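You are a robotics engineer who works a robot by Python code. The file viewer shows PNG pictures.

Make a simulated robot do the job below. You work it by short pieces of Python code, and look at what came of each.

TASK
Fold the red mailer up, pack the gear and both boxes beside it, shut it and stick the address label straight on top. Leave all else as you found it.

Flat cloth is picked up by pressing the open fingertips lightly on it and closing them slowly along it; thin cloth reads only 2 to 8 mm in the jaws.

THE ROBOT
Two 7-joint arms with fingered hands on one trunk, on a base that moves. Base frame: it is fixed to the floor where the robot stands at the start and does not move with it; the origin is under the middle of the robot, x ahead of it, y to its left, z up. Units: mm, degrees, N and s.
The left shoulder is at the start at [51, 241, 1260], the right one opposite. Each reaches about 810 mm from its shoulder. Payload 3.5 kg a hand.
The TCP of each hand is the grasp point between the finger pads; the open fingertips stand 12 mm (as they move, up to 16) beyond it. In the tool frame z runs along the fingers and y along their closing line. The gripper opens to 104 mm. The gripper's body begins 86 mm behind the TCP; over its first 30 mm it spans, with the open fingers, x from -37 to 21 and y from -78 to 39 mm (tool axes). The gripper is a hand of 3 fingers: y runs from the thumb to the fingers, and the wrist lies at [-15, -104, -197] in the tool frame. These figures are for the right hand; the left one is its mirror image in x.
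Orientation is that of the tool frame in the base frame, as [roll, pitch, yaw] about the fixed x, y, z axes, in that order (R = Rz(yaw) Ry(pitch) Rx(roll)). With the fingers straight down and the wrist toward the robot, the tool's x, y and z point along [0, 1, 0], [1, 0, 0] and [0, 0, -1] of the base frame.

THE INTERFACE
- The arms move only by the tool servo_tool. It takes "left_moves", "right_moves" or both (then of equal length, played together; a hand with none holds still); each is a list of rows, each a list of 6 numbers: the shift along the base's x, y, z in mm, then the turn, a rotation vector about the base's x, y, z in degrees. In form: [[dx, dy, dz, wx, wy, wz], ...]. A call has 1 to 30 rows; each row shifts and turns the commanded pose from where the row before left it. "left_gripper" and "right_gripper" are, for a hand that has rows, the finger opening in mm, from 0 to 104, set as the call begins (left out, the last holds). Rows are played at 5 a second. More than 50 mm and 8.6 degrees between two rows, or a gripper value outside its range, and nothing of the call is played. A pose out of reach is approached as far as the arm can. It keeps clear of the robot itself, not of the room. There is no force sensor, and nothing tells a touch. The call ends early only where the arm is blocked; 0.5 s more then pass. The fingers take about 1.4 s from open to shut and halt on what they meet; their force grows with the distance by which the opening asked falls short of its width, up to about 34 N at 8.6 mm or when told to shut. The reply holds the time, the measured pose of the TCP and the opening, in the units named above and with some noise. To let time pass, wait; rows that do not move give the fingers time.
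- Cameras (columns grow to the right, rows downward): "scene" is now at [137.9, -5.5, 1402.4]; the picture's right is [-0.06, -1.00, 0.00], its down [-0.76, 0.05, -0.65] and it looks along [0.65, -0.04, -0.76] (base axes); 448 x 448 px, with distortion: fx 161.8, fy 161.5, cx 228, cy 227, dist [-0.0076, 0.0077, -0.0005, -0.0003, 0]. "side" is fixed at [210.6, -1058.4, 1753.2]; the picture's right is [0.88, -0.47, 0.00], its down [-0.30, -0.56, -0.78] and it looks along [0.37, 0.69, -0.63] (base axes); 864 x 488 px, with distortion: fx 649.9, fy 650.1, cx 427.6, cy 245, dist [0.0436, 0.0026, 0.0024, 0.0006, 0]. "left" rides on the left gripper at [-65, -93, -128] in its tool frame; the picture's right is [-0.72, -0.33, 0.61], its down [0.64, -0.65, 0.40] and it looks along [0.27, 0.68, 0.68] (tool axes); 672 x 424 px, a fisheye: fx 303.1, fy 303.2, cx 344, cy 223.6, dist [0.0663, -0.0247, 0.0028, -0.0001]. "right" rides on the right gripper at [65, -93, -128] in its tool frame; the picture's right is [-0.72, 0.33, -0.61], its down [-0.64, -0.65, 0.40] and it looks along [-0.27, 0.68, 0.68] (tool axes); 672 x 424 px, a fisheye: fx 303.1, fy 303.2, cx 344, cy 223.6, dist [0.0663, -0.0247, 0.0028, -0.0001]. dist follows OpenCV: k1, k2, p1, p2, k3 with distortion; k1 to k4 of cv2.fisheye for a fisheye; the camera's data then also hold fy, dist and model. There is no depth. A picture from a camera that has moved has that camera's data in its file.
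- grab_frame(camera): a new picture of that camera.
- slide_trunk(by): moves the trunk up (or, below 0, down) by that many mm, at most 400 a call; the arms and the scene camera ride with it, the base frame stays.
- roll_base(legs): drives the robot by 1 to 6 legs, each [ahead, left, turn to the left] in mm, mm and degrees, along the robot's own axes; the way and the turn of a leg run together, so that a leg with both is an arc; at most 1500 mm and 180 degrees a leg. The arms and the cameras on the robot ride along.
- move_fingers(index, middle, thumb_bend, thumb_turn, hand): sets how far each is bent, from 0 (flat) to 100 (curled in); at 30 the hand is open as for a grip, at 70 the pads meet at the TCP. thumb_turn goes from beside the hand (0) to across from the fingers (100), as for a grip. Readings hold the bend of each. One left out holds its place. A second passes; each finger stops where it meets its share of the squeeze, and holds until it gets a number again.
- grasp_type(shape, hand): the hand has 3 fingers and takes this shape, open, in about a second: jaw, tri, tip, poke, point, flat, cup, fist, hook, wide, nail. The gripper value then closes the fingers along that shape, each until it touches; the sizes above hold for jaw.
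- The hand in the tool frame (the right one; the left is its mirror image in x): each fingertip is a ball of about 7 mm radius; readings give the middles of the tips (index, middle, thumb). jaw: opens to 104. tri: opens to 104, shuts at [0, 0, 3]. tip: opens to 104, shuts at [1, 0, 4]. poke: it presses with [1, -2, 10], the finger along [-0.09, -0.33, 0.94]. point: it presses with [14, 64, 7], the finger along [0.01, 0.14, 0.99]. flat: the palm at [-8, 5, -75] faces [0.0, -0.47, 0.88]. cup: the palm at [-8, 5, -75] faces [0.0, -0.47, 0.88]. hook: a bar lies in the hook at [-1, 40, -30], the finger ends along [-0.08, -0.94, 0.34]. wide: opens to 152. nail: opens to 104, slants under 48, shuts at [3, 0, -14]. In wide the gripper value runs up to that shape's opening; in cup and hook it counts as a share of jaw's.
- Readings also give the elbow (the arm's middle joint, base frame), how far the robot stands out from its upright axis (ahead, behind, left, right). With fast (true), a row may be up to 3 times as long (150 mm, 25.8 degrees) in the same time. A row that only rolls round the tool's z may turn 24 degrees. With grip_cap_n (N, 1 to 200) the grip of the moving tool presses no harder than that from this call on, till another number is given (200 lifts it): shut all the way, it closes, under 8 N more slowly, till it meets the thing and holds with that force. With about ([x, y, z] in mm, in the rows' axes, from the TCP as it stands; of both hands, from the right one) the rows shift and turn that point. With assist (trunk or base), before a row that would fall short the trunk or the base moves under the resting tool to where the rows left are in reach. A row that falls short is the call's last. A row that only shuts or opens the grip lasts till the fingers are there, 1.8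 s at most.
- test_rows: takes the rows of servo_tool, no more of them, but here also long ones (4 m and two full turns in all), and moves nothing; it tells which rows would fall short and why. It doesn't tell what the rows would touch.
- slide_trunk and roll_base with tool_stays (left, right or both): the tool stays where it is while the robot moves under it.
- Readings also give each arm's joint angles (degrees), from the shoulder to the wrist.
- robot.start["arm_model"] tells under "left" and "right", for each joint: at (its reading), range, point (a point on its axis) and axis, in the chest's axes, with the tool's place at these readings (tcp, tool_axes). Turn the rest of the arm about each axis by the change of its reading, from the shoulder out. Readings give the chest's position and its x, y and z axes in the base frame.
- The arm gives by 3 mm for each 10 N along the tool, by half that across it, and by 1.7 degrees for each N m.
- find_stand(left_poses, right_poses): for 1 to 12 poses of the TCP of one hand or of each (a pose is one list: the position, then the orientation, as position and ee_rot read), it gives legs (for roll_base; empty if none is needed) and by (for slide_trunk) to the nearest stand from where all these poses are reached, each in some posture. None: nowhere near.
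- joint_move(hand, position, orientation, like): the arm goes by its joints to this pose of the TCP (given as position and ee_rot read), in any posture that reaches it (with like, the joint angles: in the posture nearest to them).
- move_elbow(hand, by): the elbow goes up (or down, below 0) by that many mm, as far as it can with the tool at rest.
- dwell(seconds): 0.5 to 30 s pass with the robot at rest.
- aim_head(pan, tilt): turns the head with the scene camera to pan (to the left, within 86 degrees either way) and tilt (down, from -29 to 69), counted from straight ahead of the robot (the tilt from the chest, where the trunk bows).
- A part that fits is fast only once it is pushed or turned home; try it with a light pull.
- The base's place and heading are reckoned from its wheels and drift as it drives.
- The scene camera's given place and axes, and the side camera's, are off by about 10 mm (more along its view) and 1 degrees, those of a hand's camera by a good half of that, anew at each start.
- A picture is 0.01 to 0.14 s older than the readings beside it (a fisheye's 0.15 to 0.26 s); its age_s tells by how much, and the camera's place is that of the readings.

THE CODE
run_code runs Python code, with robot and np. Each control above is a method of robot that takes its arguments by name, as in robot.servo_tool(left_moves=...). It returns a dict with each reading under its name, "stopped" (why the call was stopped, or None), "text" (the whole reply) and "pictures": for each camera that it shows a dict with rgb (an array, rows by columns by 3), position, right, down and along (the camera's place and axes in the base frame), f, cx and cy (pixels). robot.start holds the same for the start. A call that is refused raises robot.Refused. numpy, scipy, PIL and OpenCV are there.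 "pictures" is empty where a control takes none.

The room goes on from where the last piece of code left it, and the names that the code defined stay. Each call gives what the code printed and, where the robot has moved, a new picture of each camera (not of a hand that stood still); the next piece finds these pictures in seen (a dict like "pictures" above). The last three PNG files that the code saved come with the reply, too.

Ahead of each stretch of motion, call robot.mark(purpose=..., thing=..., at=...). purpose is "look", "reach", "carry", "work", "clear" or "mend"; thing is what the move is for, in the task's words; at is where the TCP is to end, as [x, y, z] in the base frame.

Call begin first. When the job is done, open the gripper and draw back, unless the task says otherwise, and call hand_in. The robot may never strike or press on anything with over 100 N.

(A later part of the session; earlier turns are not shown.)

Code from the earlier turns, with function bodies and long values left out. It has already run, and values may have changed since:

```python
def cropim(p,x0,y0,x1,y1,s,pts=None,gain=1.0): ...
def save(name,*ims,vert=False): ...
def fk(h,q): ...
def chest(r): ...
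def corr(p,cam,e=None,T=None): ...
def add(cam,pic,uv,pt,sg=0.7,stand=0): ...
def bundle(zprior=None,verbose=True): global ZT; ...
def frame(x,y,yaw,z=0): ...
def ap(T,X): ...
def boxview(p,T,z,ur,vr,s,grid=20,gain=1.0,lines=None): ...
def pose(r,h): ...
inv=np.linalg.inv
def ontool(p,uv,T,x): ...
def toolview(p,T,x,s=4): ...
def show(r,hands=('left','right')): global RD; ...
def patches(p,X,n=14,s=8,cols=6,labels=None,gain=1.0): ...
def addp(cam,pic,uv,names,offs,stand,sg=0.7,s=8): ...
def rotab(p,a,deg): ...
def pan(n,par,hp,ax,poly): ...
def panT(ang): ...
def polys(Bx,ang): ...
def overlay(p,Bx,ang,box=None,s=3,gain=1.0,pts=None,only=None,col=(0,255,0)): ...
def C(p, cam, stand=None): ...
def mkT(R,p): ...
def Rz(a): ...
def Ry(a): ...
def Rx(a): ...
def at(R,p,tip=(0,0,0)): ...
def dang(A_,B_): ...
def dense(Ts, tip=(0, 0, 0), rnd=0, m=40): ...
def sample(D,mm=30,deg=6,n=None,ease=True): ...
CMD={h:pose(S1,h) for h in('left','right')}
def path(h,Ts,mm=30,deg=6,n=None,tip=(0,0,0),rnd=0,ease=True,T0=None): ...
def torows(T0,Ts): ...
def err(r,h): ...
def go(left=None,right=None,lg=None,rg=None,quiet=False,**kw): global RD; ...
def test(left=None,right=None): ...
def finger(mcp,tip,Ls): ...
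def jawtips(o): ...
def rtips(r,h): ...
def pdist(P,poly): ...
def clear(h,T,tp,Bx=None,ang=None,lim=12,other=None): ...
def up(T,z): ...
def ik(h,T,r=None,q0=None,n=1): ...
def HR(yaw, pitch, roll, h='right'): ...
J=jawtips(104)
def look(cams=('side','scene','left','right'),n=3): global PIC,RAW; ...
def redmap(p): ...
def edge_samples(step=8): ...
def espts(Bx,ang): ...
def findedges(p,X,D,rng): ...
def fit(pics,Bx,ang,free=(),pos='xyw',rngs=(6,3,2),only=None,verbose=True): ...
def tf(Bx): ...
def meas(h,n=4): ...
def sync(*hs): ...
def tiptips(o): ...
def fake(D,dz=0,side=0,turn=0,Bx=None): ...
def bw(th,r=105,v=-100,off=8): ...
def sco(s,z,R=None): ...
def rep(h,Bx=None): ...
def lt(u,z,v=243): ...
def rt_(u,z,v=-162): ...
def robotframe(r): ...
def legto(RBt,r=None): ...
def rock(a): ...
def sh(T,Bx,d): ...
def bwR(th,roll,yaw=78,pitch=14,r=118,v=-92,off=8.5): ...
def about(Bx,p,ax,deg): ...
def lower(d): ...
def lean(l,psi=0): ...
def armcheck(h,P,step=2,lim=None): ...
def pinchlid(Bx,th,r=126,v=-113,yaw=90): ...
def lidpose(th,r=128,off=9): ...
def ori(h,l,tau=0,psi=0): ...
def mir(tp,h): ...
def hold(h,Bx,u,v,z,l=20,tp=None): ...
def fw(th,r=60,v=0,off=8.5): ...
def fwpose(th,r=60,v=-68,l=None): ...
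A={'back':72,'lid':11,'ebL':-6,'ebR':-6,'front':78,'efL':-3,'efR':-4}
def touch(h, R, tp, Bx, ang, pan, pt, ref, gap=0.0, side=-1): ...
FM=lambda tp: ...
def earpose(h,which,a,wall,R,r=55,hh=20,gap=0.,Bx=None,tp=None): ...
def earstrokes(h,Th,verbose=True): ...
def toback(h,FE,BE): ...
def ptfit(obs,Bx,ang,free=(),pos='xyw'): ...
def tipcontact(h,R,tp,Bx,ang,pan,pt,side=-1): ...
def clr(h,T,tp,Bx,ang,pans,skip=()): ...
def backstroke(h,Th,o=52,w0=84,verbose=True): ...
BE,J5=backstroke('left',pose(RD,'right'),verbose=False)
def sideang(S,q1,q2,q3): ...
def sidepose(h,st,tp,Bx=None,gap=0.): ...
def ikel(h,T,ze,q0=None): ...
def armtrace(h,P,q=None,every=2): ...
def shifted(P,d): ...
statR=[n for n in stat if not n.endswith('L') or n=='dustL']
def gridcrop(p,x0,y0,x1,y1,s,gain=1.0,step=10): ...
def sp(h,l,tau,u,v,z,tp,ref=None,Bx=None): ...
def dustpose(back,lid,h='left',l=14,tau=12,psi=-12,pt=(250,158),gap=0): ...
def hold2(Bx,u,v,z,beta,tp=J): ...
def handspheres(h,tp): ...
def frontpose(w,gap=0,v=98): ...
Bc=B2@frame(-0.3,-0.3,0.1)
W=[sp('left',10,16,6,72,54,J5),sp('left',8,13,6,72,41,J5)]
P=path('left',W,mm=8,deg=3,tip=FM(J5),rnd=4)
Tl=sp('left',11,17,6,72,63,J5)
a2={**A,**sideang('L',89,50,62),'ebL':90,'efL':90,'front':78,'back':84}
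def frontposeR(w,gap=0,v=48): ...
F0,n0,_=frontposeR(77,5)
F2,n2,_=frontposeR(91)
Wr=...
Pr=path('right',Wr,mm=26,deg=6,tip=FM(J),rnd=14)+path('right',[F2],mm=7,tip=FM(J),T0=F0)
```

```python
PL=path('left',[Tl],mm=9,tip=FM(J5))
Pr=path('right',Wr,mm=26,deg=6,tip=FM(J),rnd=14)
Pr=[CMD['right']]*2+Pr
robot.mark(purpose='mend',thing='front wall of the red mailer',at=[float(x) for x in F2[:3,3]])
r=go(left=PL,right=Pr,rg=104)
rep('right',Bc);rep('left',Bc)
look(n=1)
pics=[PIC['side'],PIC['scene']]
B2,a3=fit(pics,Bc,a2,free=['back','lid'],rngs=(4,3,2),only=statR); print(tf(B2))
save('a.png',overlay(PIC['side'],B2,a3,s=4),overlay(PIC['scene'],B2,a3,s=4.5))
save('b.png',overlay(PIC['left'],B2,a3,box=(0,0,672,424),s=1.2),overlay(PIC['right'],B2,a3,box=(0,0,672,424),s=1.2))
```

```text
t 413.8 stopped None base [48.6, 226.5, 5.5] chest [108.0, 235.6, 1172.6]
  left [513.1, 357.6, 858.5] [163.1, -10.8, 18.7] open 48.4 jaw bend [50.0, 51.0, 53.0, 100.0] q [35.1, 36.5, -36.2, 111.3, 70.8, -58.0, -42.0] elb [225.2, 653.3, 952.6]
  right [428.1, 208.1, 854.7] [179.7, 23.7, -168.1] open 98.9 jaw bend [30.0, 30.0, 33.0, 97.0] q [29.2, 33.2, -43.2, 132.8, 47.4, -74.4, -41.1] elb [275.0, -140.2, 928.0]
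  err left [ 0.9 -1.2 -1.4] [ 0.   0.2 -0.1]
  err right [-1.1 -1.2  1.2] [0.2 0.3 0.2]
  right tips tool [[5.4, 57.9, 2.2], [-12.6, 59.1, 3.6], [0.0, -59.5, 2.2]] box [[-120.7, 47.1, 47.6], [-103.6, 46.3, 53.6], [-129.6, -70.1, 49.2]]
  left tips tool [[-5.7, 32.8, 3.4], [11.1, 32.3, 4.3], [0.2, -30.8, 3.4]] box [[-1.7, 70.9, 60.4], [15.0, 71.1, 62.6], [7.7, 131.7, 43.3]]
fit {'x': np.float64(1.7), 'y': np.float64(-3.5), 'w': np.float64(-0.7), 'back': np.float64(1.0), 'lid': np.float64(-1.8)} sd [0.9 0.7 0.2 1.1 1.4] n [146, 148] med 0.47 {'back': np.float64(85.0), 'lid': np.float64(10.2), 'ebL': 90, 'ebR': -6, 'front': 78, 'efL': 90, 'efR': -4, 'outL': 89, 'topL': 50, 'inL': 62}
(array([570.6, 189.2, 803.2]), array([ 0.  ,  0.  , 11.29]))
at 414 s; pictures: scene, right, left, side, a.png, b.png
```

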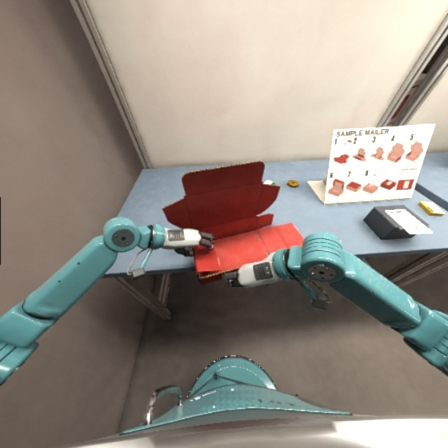

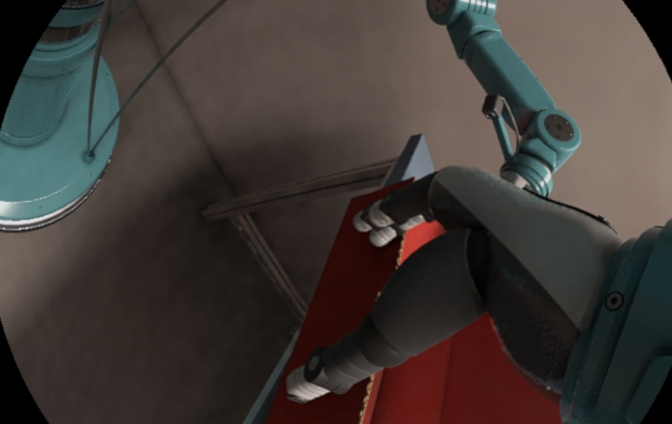

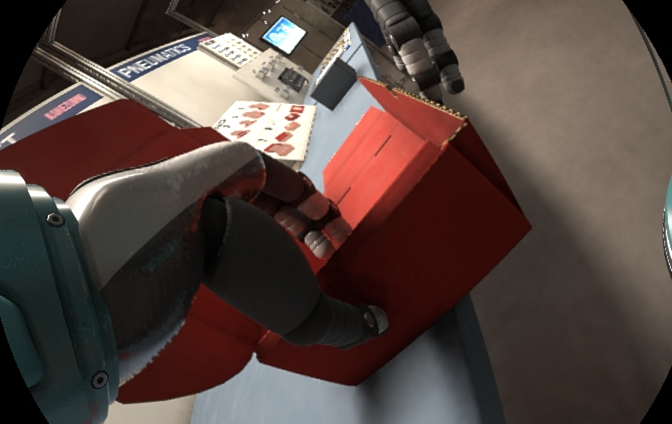

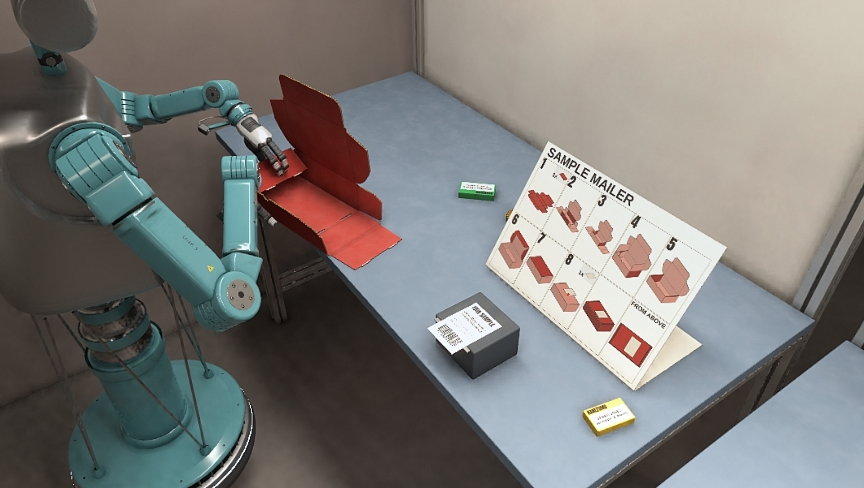

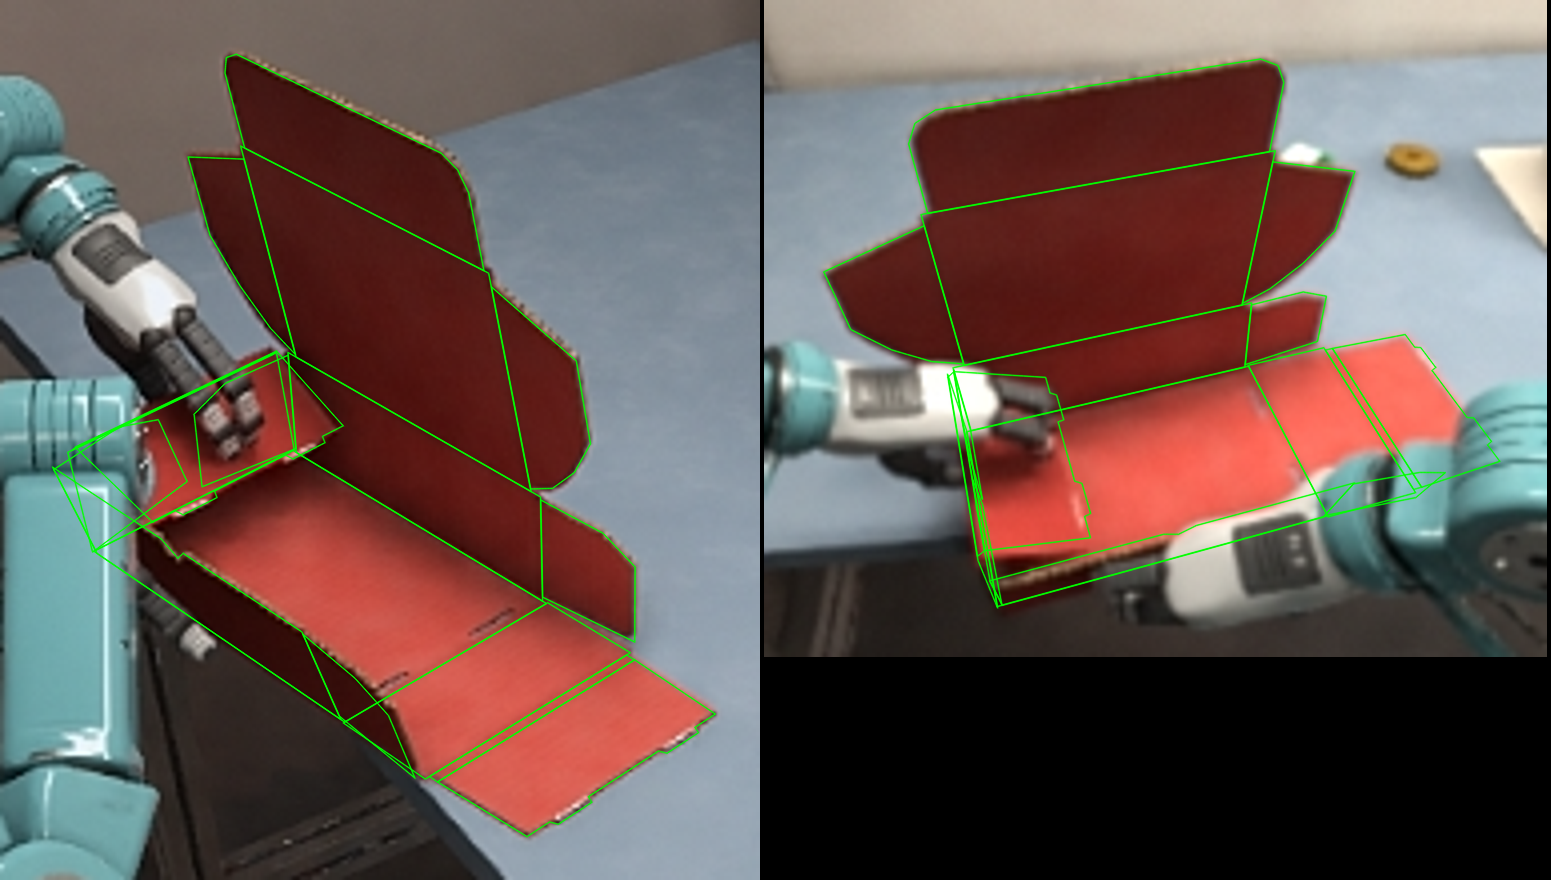

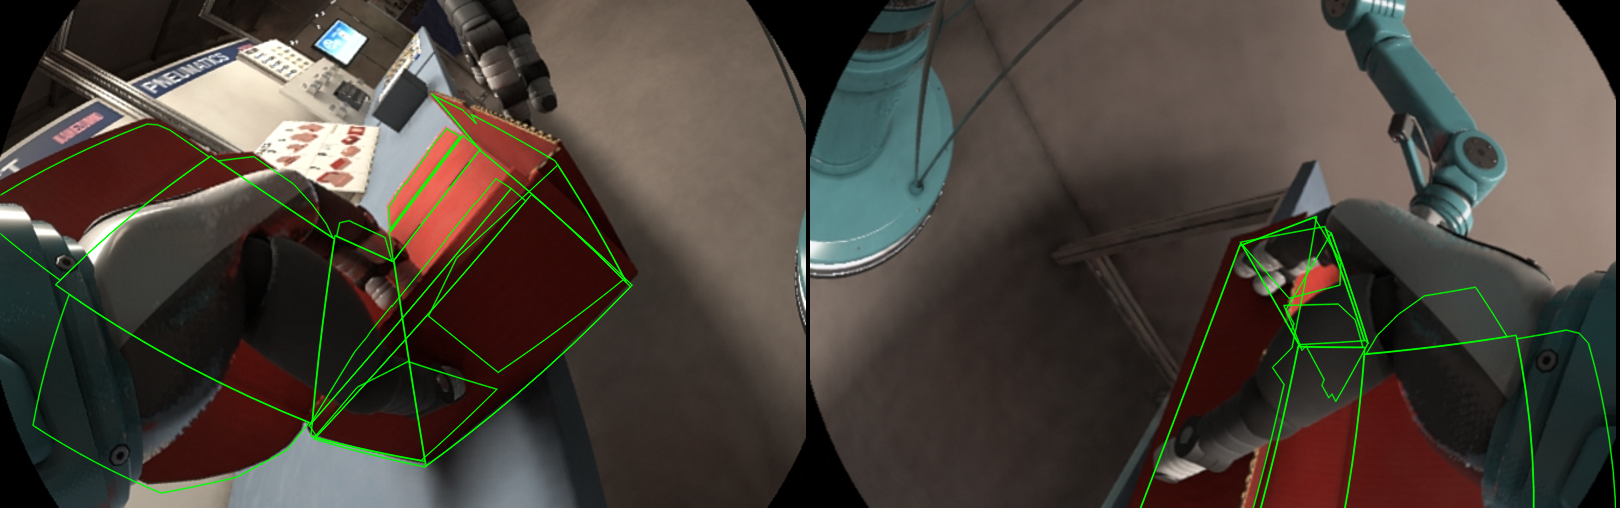

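```python
Bc=B2@frame(-1.5,0,0.3)
F2,n2,_=frontposeR(90.5)
Pr=path('right',[F2],mm=6,tip=FM(J))
r=go(right=Pr)
rep('right',Bc);rep('left',Bc)
look(n=1)
pics=[PIC['side'],PIC['scene']]
B2,a3=fit(pics,Bc,{**a2,'front':89},free=['back','lid'],rngs=(4,3,2),only=statR); print(tf(B2))
save('a.png',overlay(PIC['side'],B2,a3,s=4),overlay(PIC['scene'],B2,a3,s=4.5))
save('b.png',overlay(PIC['left'],B2,a3,box=(0,0,672,424),s=1.2),gridcrop(PIC['left'],340,60,500,200,3.6,1.5))
```

```text
t 415.2 stopped None base [48.6, 226.5, 5.5] chest [108.0, 235.5, 1172.6]
  right [447.1, 212.5, 858.8] [179.9, 24.2, -168.3] open 98.2 jaw bend [30.0, 31.0, 33.0, 97.0] q [31.8, 32.1, -42.7, 130.2, 48.9, -74.7, -41.9] elb [286.7, -133.0, 934.9]
  err left [ 1.  -1.1 -1.7] [ 0.   0.2 -0.1]
  err right [ 0.1  0.  -1. ] [ 0.1 -0.2  0.4]
  right tips tool [[5.4, 57.9, 2.2], [-10.1, 57.7, 2.1], [0.0, -59.5, 2.2]] box [[-101.5, 47.9, 51.5], [-87.5, 46.0, 57.9], [-110.2, -69.3, 53.5]]
  left tips tool [[-5.7, 32.8, 3.4], [11.1, 32.3, 4.3], [0.2, -30.8, 3.4]] box [[-2.2, 74.4, 60.1], [14.4, 74.7, 62.3], [6.7, 135.3, 43.0]]
fit {'x': np.float64(5.0), 'y': np.float64(-1.8), 'w': np.float64(1.2), 'back': np.float64(0.5), 'lid': np.float64(-1.5)} sd [0.9 0.7 0.2 1.2 1.5] n [137, 140] med 0.41 {'back': np.float64(84.5), 'lid': np.float64(10.5), 'ebL': 90, 'ebR': -6, 'front': 89, 'efL': 90, 'efR': -4, 'outL': 89, 'topL': 50, 'inL': 62}
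(array([574.4, 188.1, 803.2]), array([ 0.  ,  0.  , 12.75]))
at 415 s; pictures: scene, right, side, a.png, b.png
```

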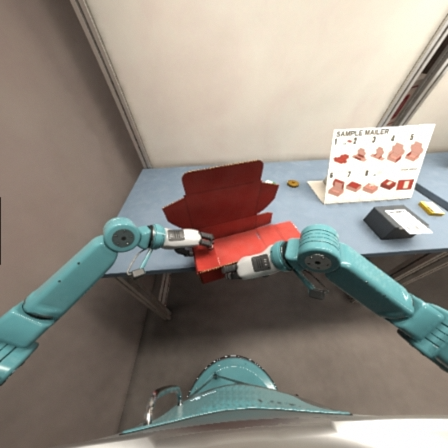

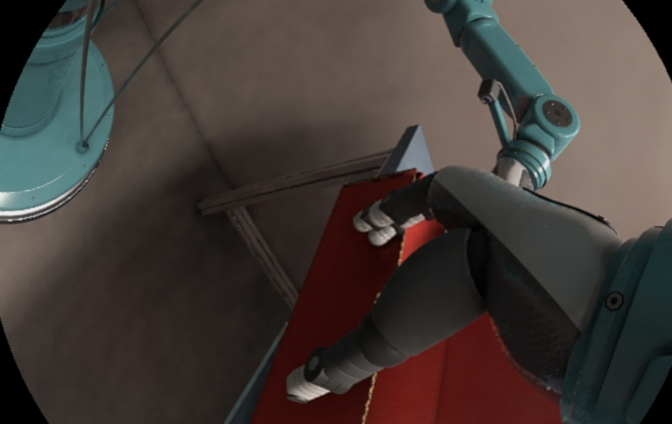

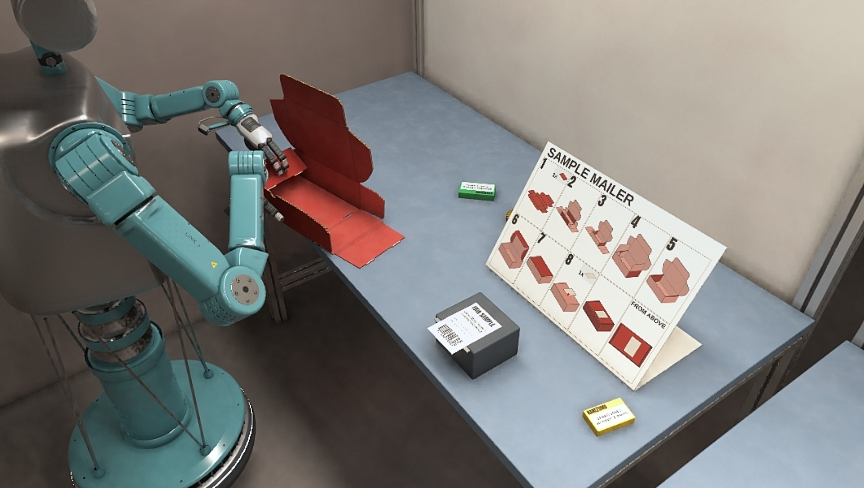

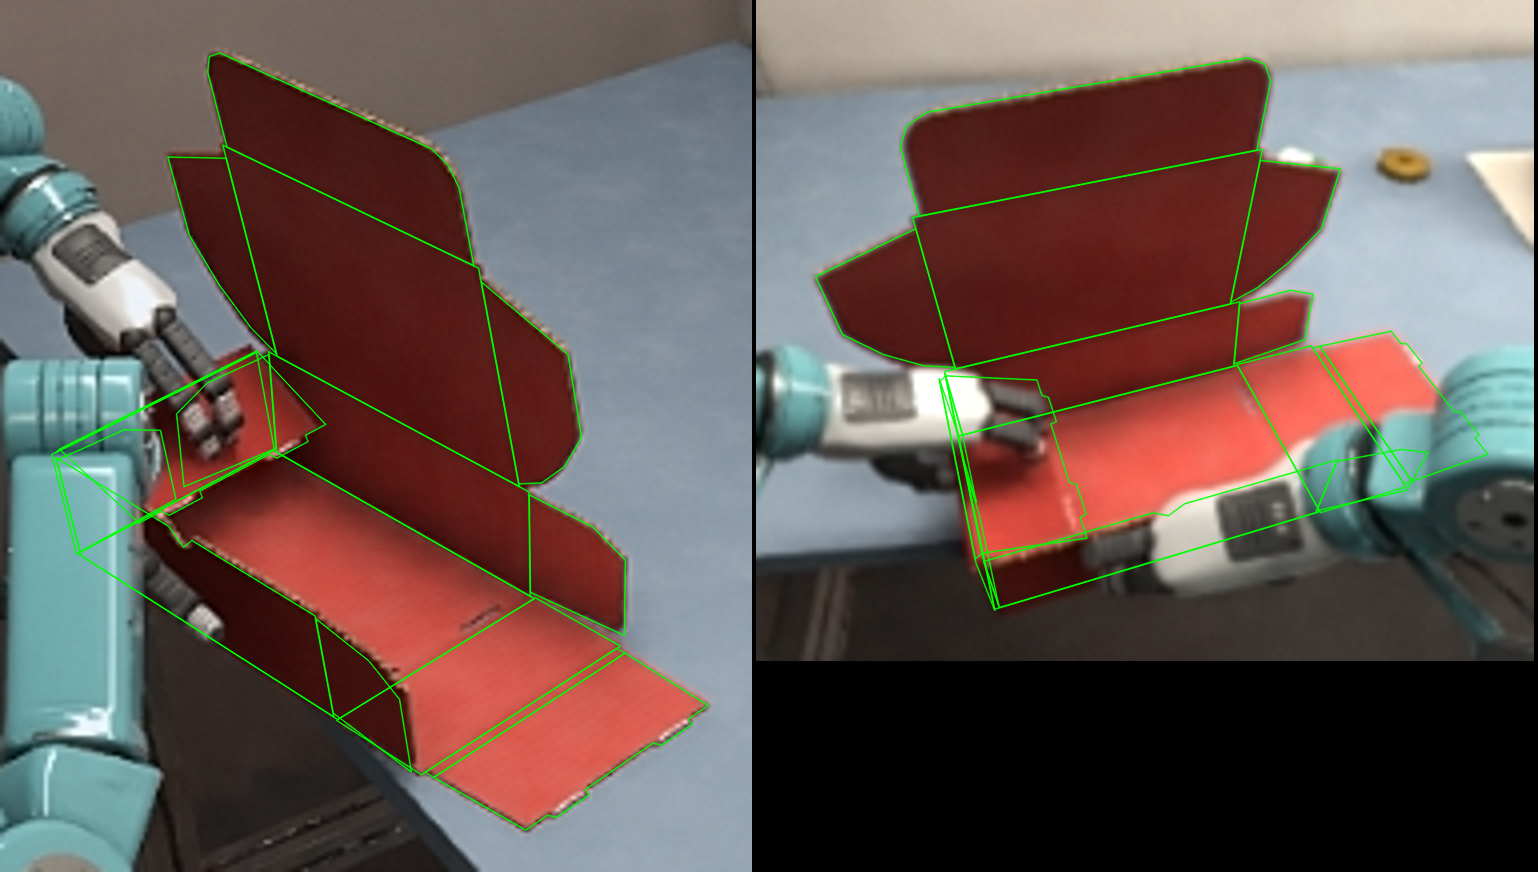

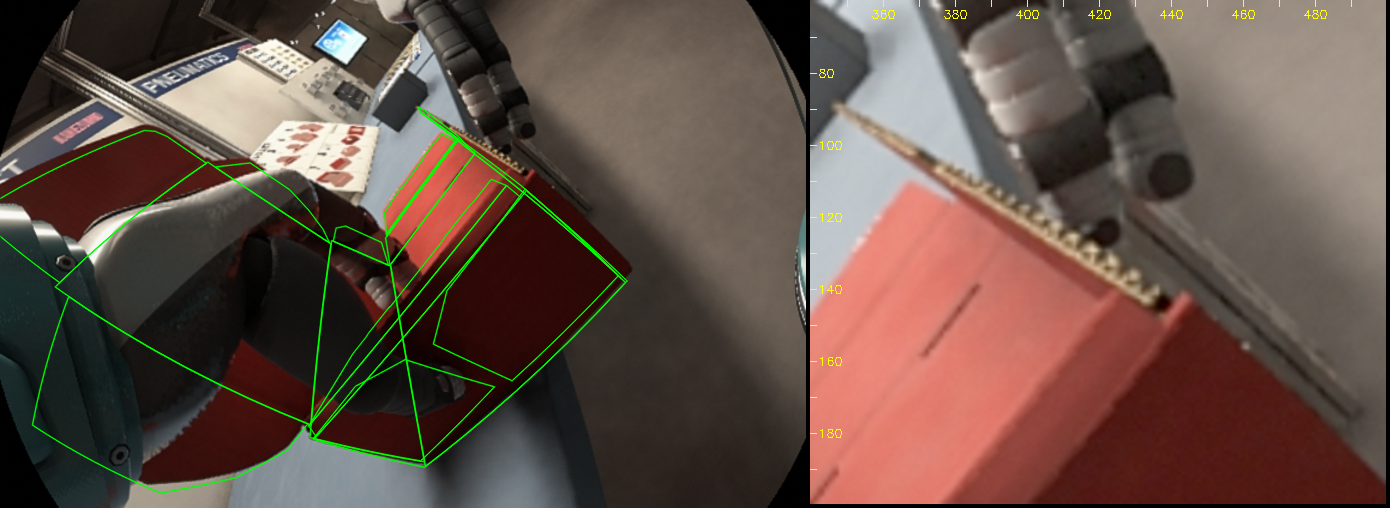

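```python
Bc=B2@frame(-1.2,0.3,0.1)
J4=mir(jawtips(42),'left')
T1=sp('left',8,12,6,79,42,J4)
print(ap(inv(Bc)@T1,J4).round(1),ap(inv(Bc),T1[:3,3])-ap(inv(Bc),CMD['left'][:3,3]))
P=path('left',[T1],mm=7,deg=3)
robot.mark(purpose='work',thing='left inner wall of the red mailer',at=[float(x) for x in T1[:3,3]])
r=go(left=P,lg=42)
rep('left',Bc)
look(['side','scene','left'],n=1)
pics=[PIC['side'],PIC['scene']]
B2,a3=fit(pics,Bc,{**a2,'front':89,**sideang('L',90,70,68)},free=['back','lid'],rngs=(4,3,2),only=statR); print(tf(B2))
save('a.png',overlay(PIC['side'],B2,a3,s=4),overlay(PIC['scene'],B2,a3,s=4.5))
save('b.png',gridcrop(PIC['left'],220,60,580,424,2.4,1.5))
```

```text
[[ -2.5  79.3  41.1]
 [ 14.5  78.7  42.9]
 [  5.  134.6  31.3]] [  1.42364191  -2.54100324 -17.04969215]
t 416.5 stopped None base [48.6, 226.6, 5.5] chest [107.9, 235.7, 1172.6]
  left [515.2, 356.2, 843.2] [168.2, -7.8, 19.4] open 34.9 jaw bend [56.0, 56.0, 58.0, 100.0] q [37.9, 34.4, -39.0, 108.6, 66.9, -62.0, -37.1] elb [236.9, 647.9, 955.4]
  err left [ 0.8 -0.7  0.4] [ 0.1  0.3 -0.2]
  err right [ 0.5 -0.3 -1. ] [ 0.1 -0.2  0.3]
  left tips tool [[-6.7, 24.4, 4.3], [11.0, 24.6, 2.7], [0.3, -20.8, 1.6]] box [[-2.5, 81.5, 39.9], [14.8, 81.6, 43.9], [5.5, 126.3, 34.3]]
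fit {'x': np.float64(4.7), 'y': np.float64(-8.1), 'w': np.float64(0.6), 'back': np.float64(0.3), 'lid': np.float64(-1.9)} sd [1.  0.7 0.2 1.2 1.4] n [139, 129] med 0.38 {'back': np.float64(84.3), 'lid': np.float64(10.1), 'ebL': 90, 'ebR': -6, 'front': 89, 'efL': 90, 'efR': -4, 'outL': 90, 'topL': 70, 'inL': 68}
(array([579.5, 181.3, 803.2]), array([ 0.  ,  0.  , 13.44]))
at 417 s; pictures: scene, right, left, side, a.png, b.png
```

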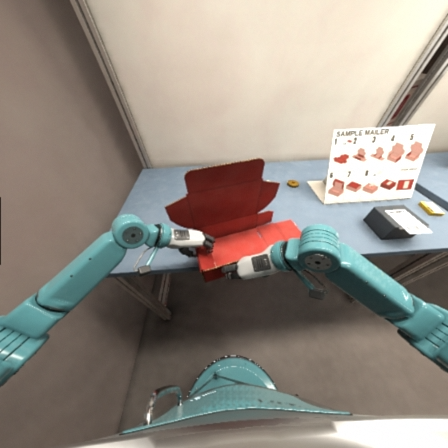

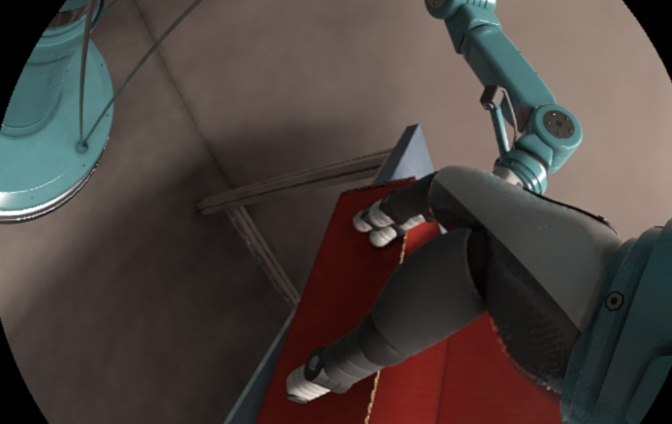

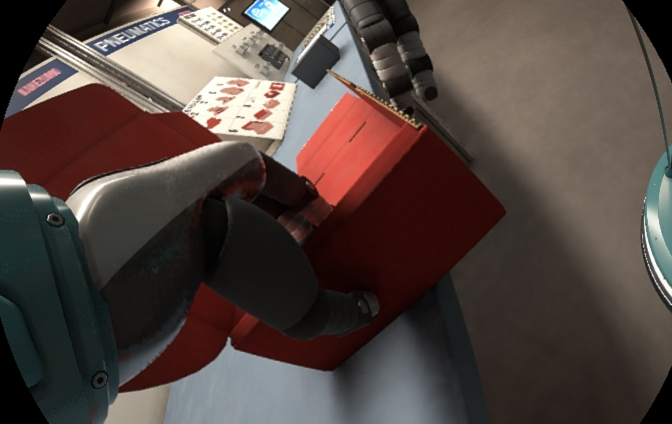

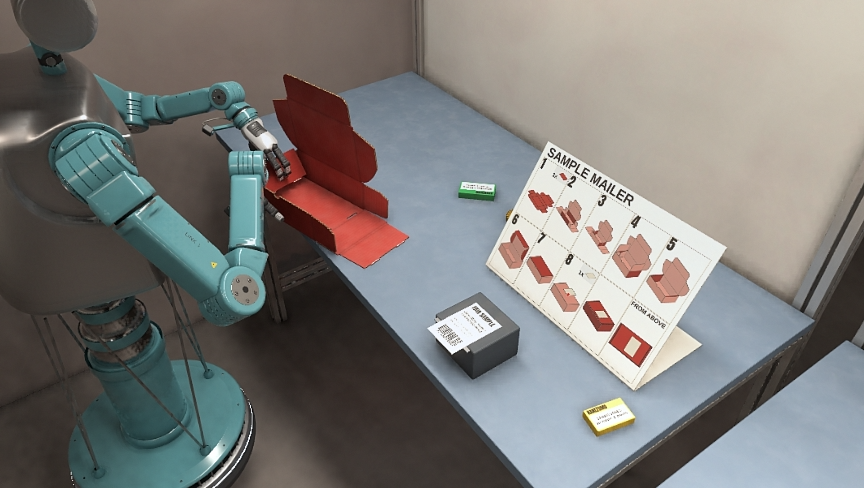

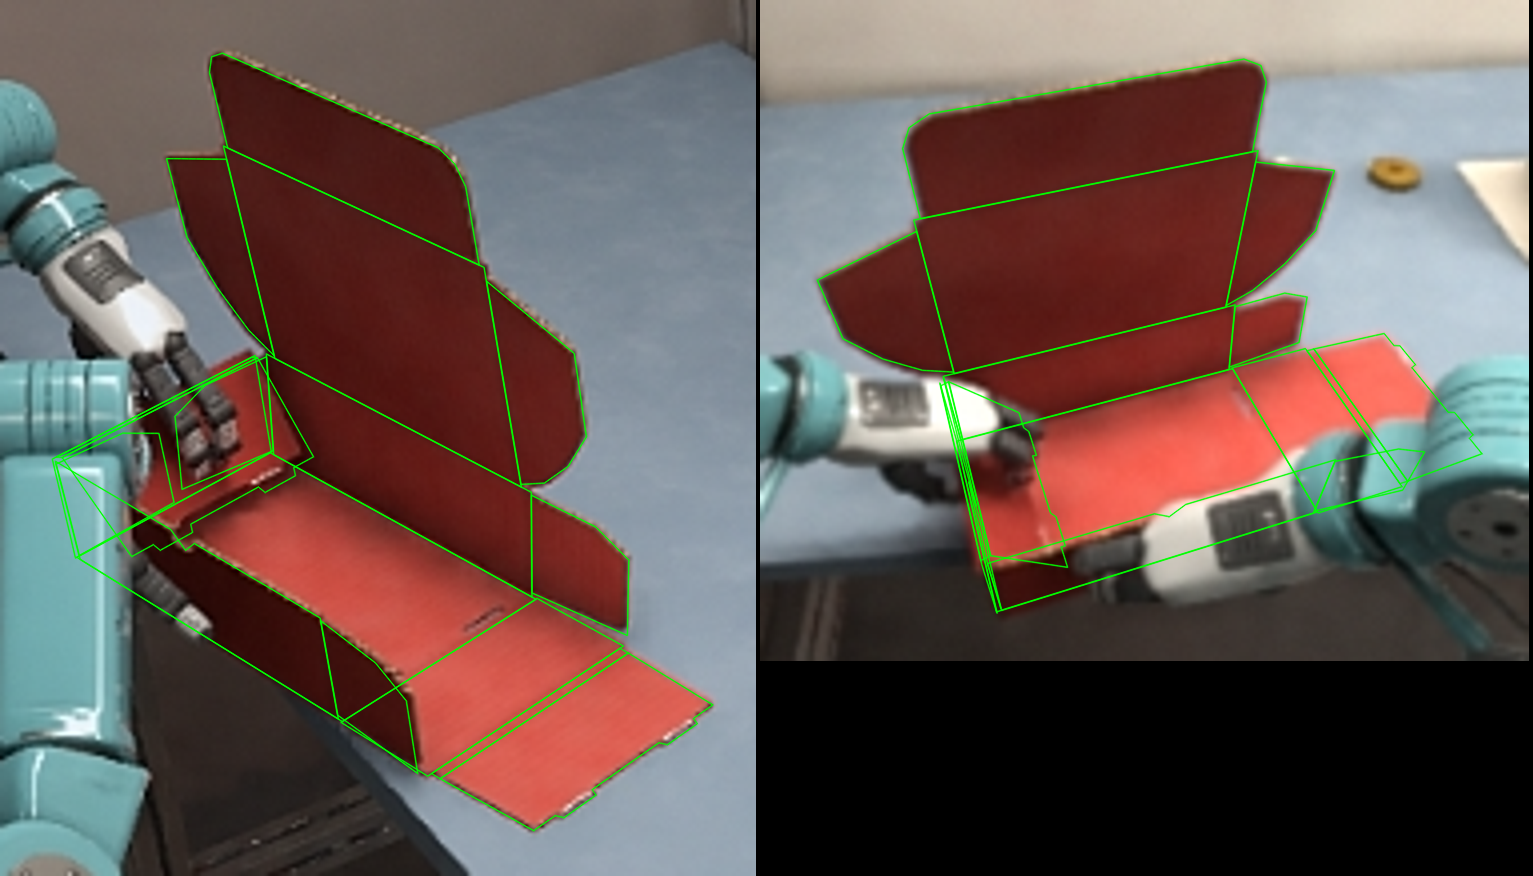

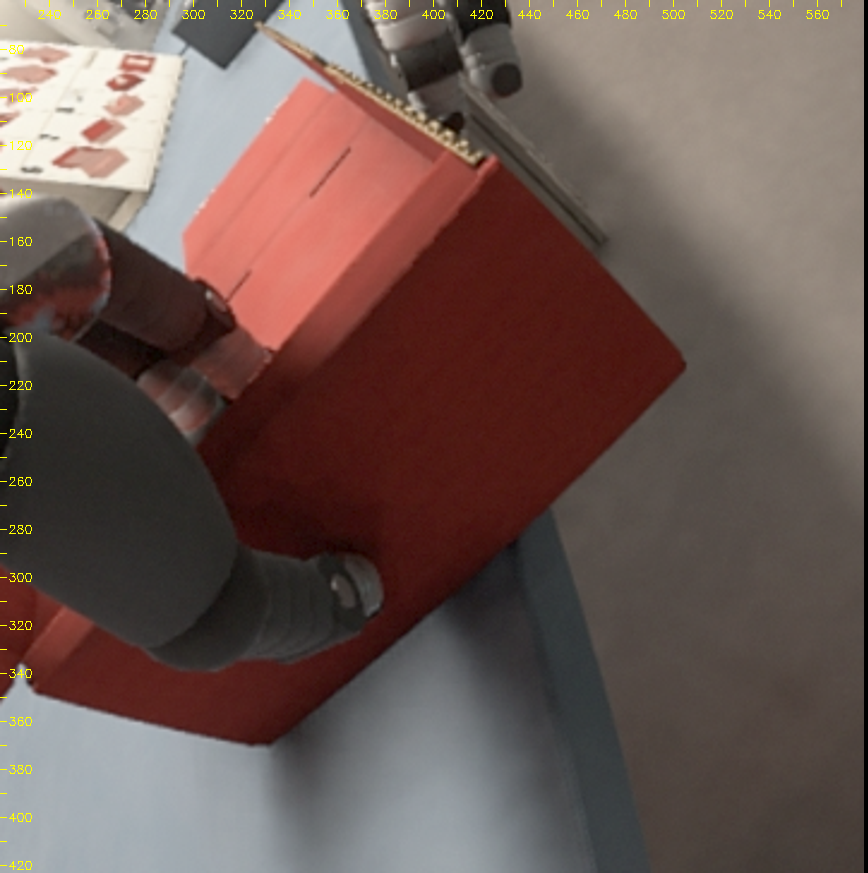

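```python
Bc=B2@frame(-1.2,0,0)
T1=Bc@at(ori('left',6,5),(2,122,32))
print(ap(inv(Bc),T1[:3,3])-ap(inv(Bc),CMD['left'][:3,3]))
P=path('left',[T1],n=4)
r=go(left=P,lg=0,grip_cap_n=14)
rep('left',Bc)
look(['side','scene','left'],n=2)
pics=[PIC['side'],PIC['scene']]
B2,a3=fit(pics,Bc,{**a2,'front':89,**sideang('L',90,90,90)},free=['back','lid'],rngs=(4,3,2),only=statR); print(tf(B2))
save('a.png',gridcrop(PIC['side'],245,125,345,225,8,1.6),gridcrop(PIC['scene'],170,200,270,300,8,1.6))
save('b.png',gridcrop(PIC['left'],200,60,560,424,2.4,1.5))
```

```text
[ 0.54709311  6.71622855 -7.6164137 ]
t 418.1 stopped None base [48.6, 226.5, 5.5] chest [108.0, 235.5, 1172.6]
  left [512.2, 363.1, 836.9] [175.0, -5.8, 20.3] open 23.6 jaw bend [63.0, 62.0, 62.0, 100.0] q [41.2, 33.2, -41.6, 107.7, 63.0, -68.1, -31.0] elb [248.4, 640.2, 959.5]
  err left [-0.4 -0.3  1.7] [-0.1  0.2  0.1]
  err right [ 0.5 -0.3 -1. ] [ 0.1 -0.2  0.3]
  left tips tool [[-5.3, 17.6, 2.5], [11.5, 17.5, 2.7], [-0.9, -13.2, 1.2]] box [[-3.6, 104.1, 32.2], [13.1, 104.2, 33.7], [0.9, 134.9, 31.3]]
fit {'x': np.float64(2.3), 'y': np.float64(0.7), 'w': np.float64(0.1), 'back': np.float64(0.5), 'lid': np.float64(-2.1)} sd [1.  0.7 0.2 1.1 1.4] n [140, 133] med 0.38 {'back': np.float64(84.5), 'lid': np.float64(9.9), 'ebL': 90, 'ebR': -6, 'front': 89, 'efL': 90, 'efR': -4, 'outL': 90, 'topL': 90, 'inL': 90}
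(array([580.5, 182.3, 803.2]), array([ 0.  ,  0.  , 13.56]))
at 418 s; pictures: scene, left, side, a.png, b.png
```

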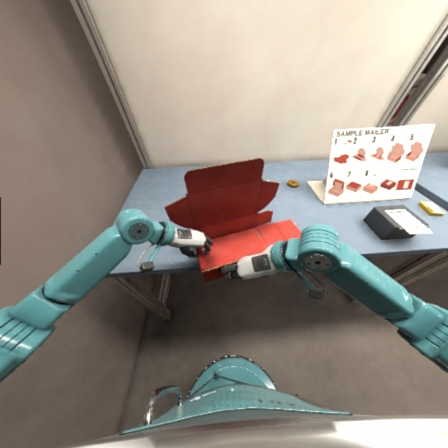

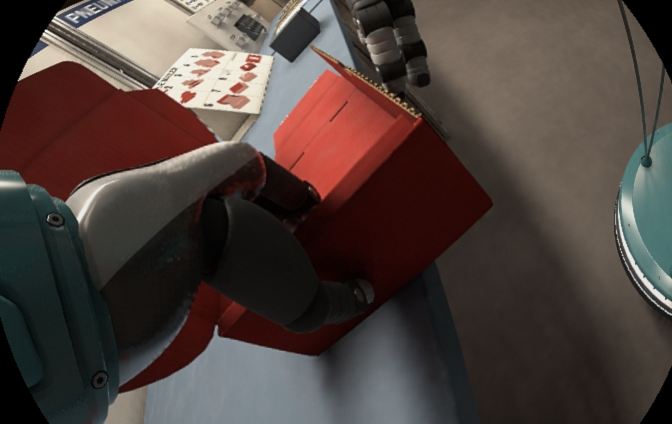

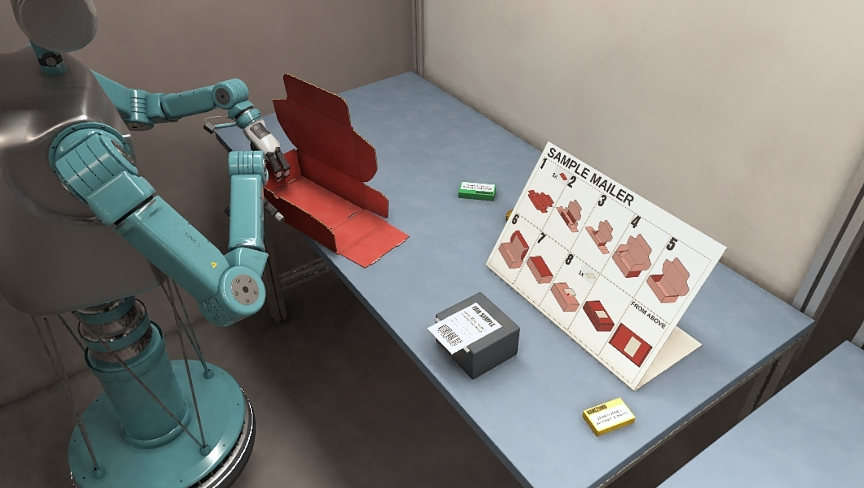

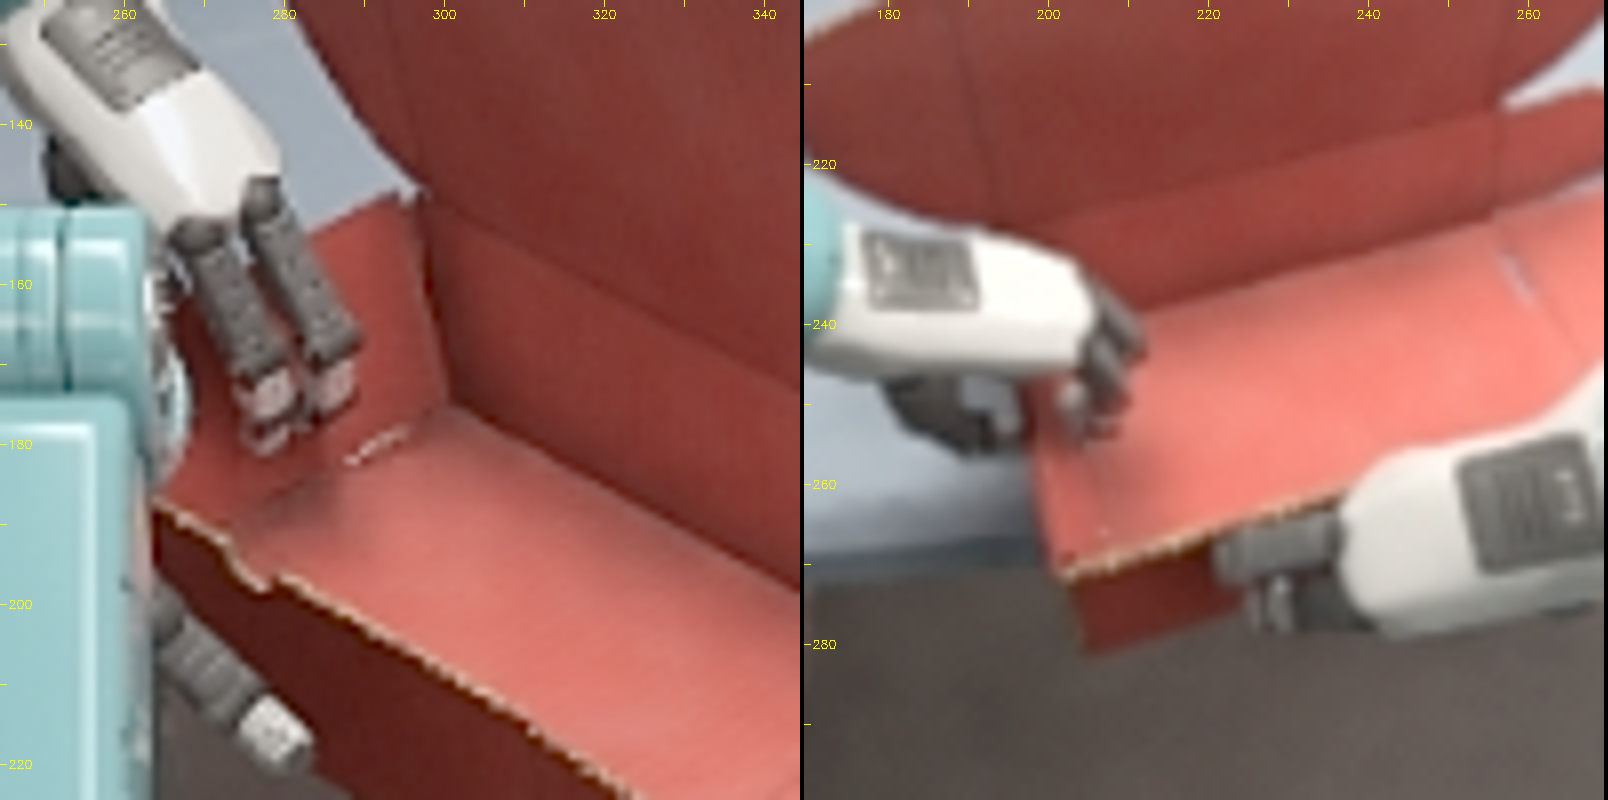

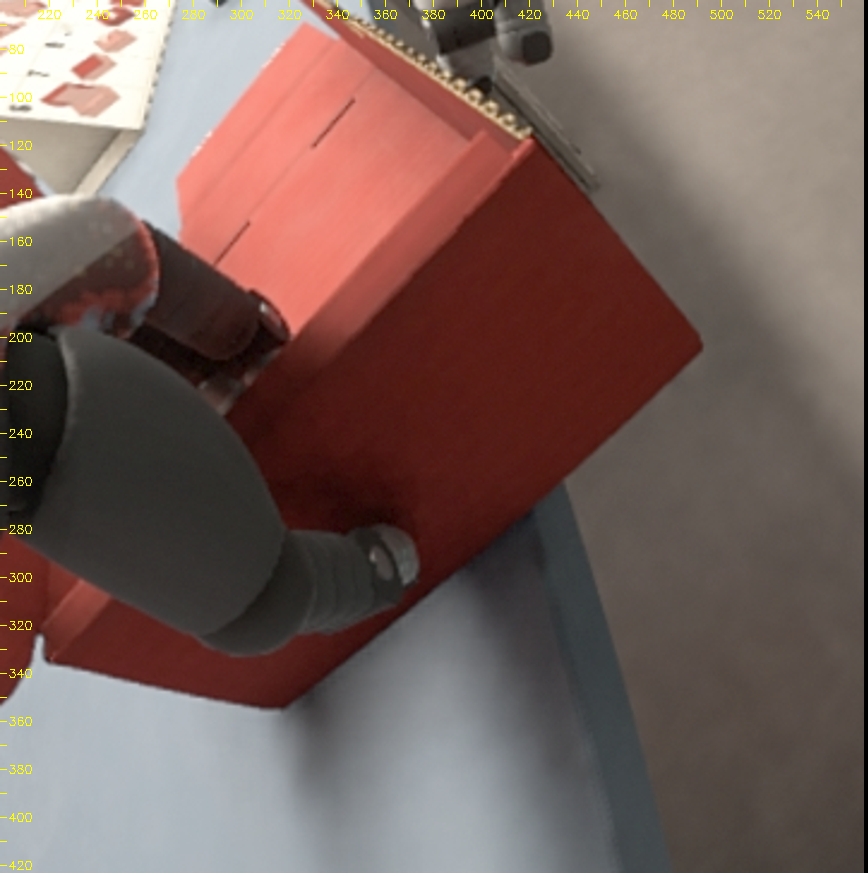

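```python
r=go(left=[CMD['left']]*3,lg=0,grip_cap_n=30)
rep('left',Bc)
look(['side','scene','left'],n=2)
save('a.png',gridcrop(PIC['side'],245,125,345,225,8,1.6),gridcrop(PIC['scene'],170,200,270,300,8,1.6))
save('b.png',gridcrop(PIC['left'],200,60,560,424,2.4,1.5))
```

```text
t 420.1 stopped None base [48.6, 226.5, 5.5] chest [108.1, 235.6, 1172.6]
  left [512.9, 363.7, 836.3] [174.9, -5.7, 20.4] open 12.7 jaw bend [67.0, 67.0, 67.0, 100.0] q [41.0, 33.4, -41.5, 107.9, 63.0, -68.0, -31.0] elb [250.4, 638.6, 960.4]
  err left [0.3 0.3 1.1] [-0.2  0.2  0.2]
  err right [ 0.3 -0.2 -0.9] [ 0.1 -0.2  0.3]
  left tips tool [[-6.1, 12.1, 3.5], [10.0, 13.3, 2.6], [-0.5, -6.7, 0.9]] box [[-3.4, 109.8, 30.1], [12.6, 108.7, 32.7], [2.1, 128.8, 31.6]]
at 420 s; pictures: scene, left, side, a.png, b.png
```

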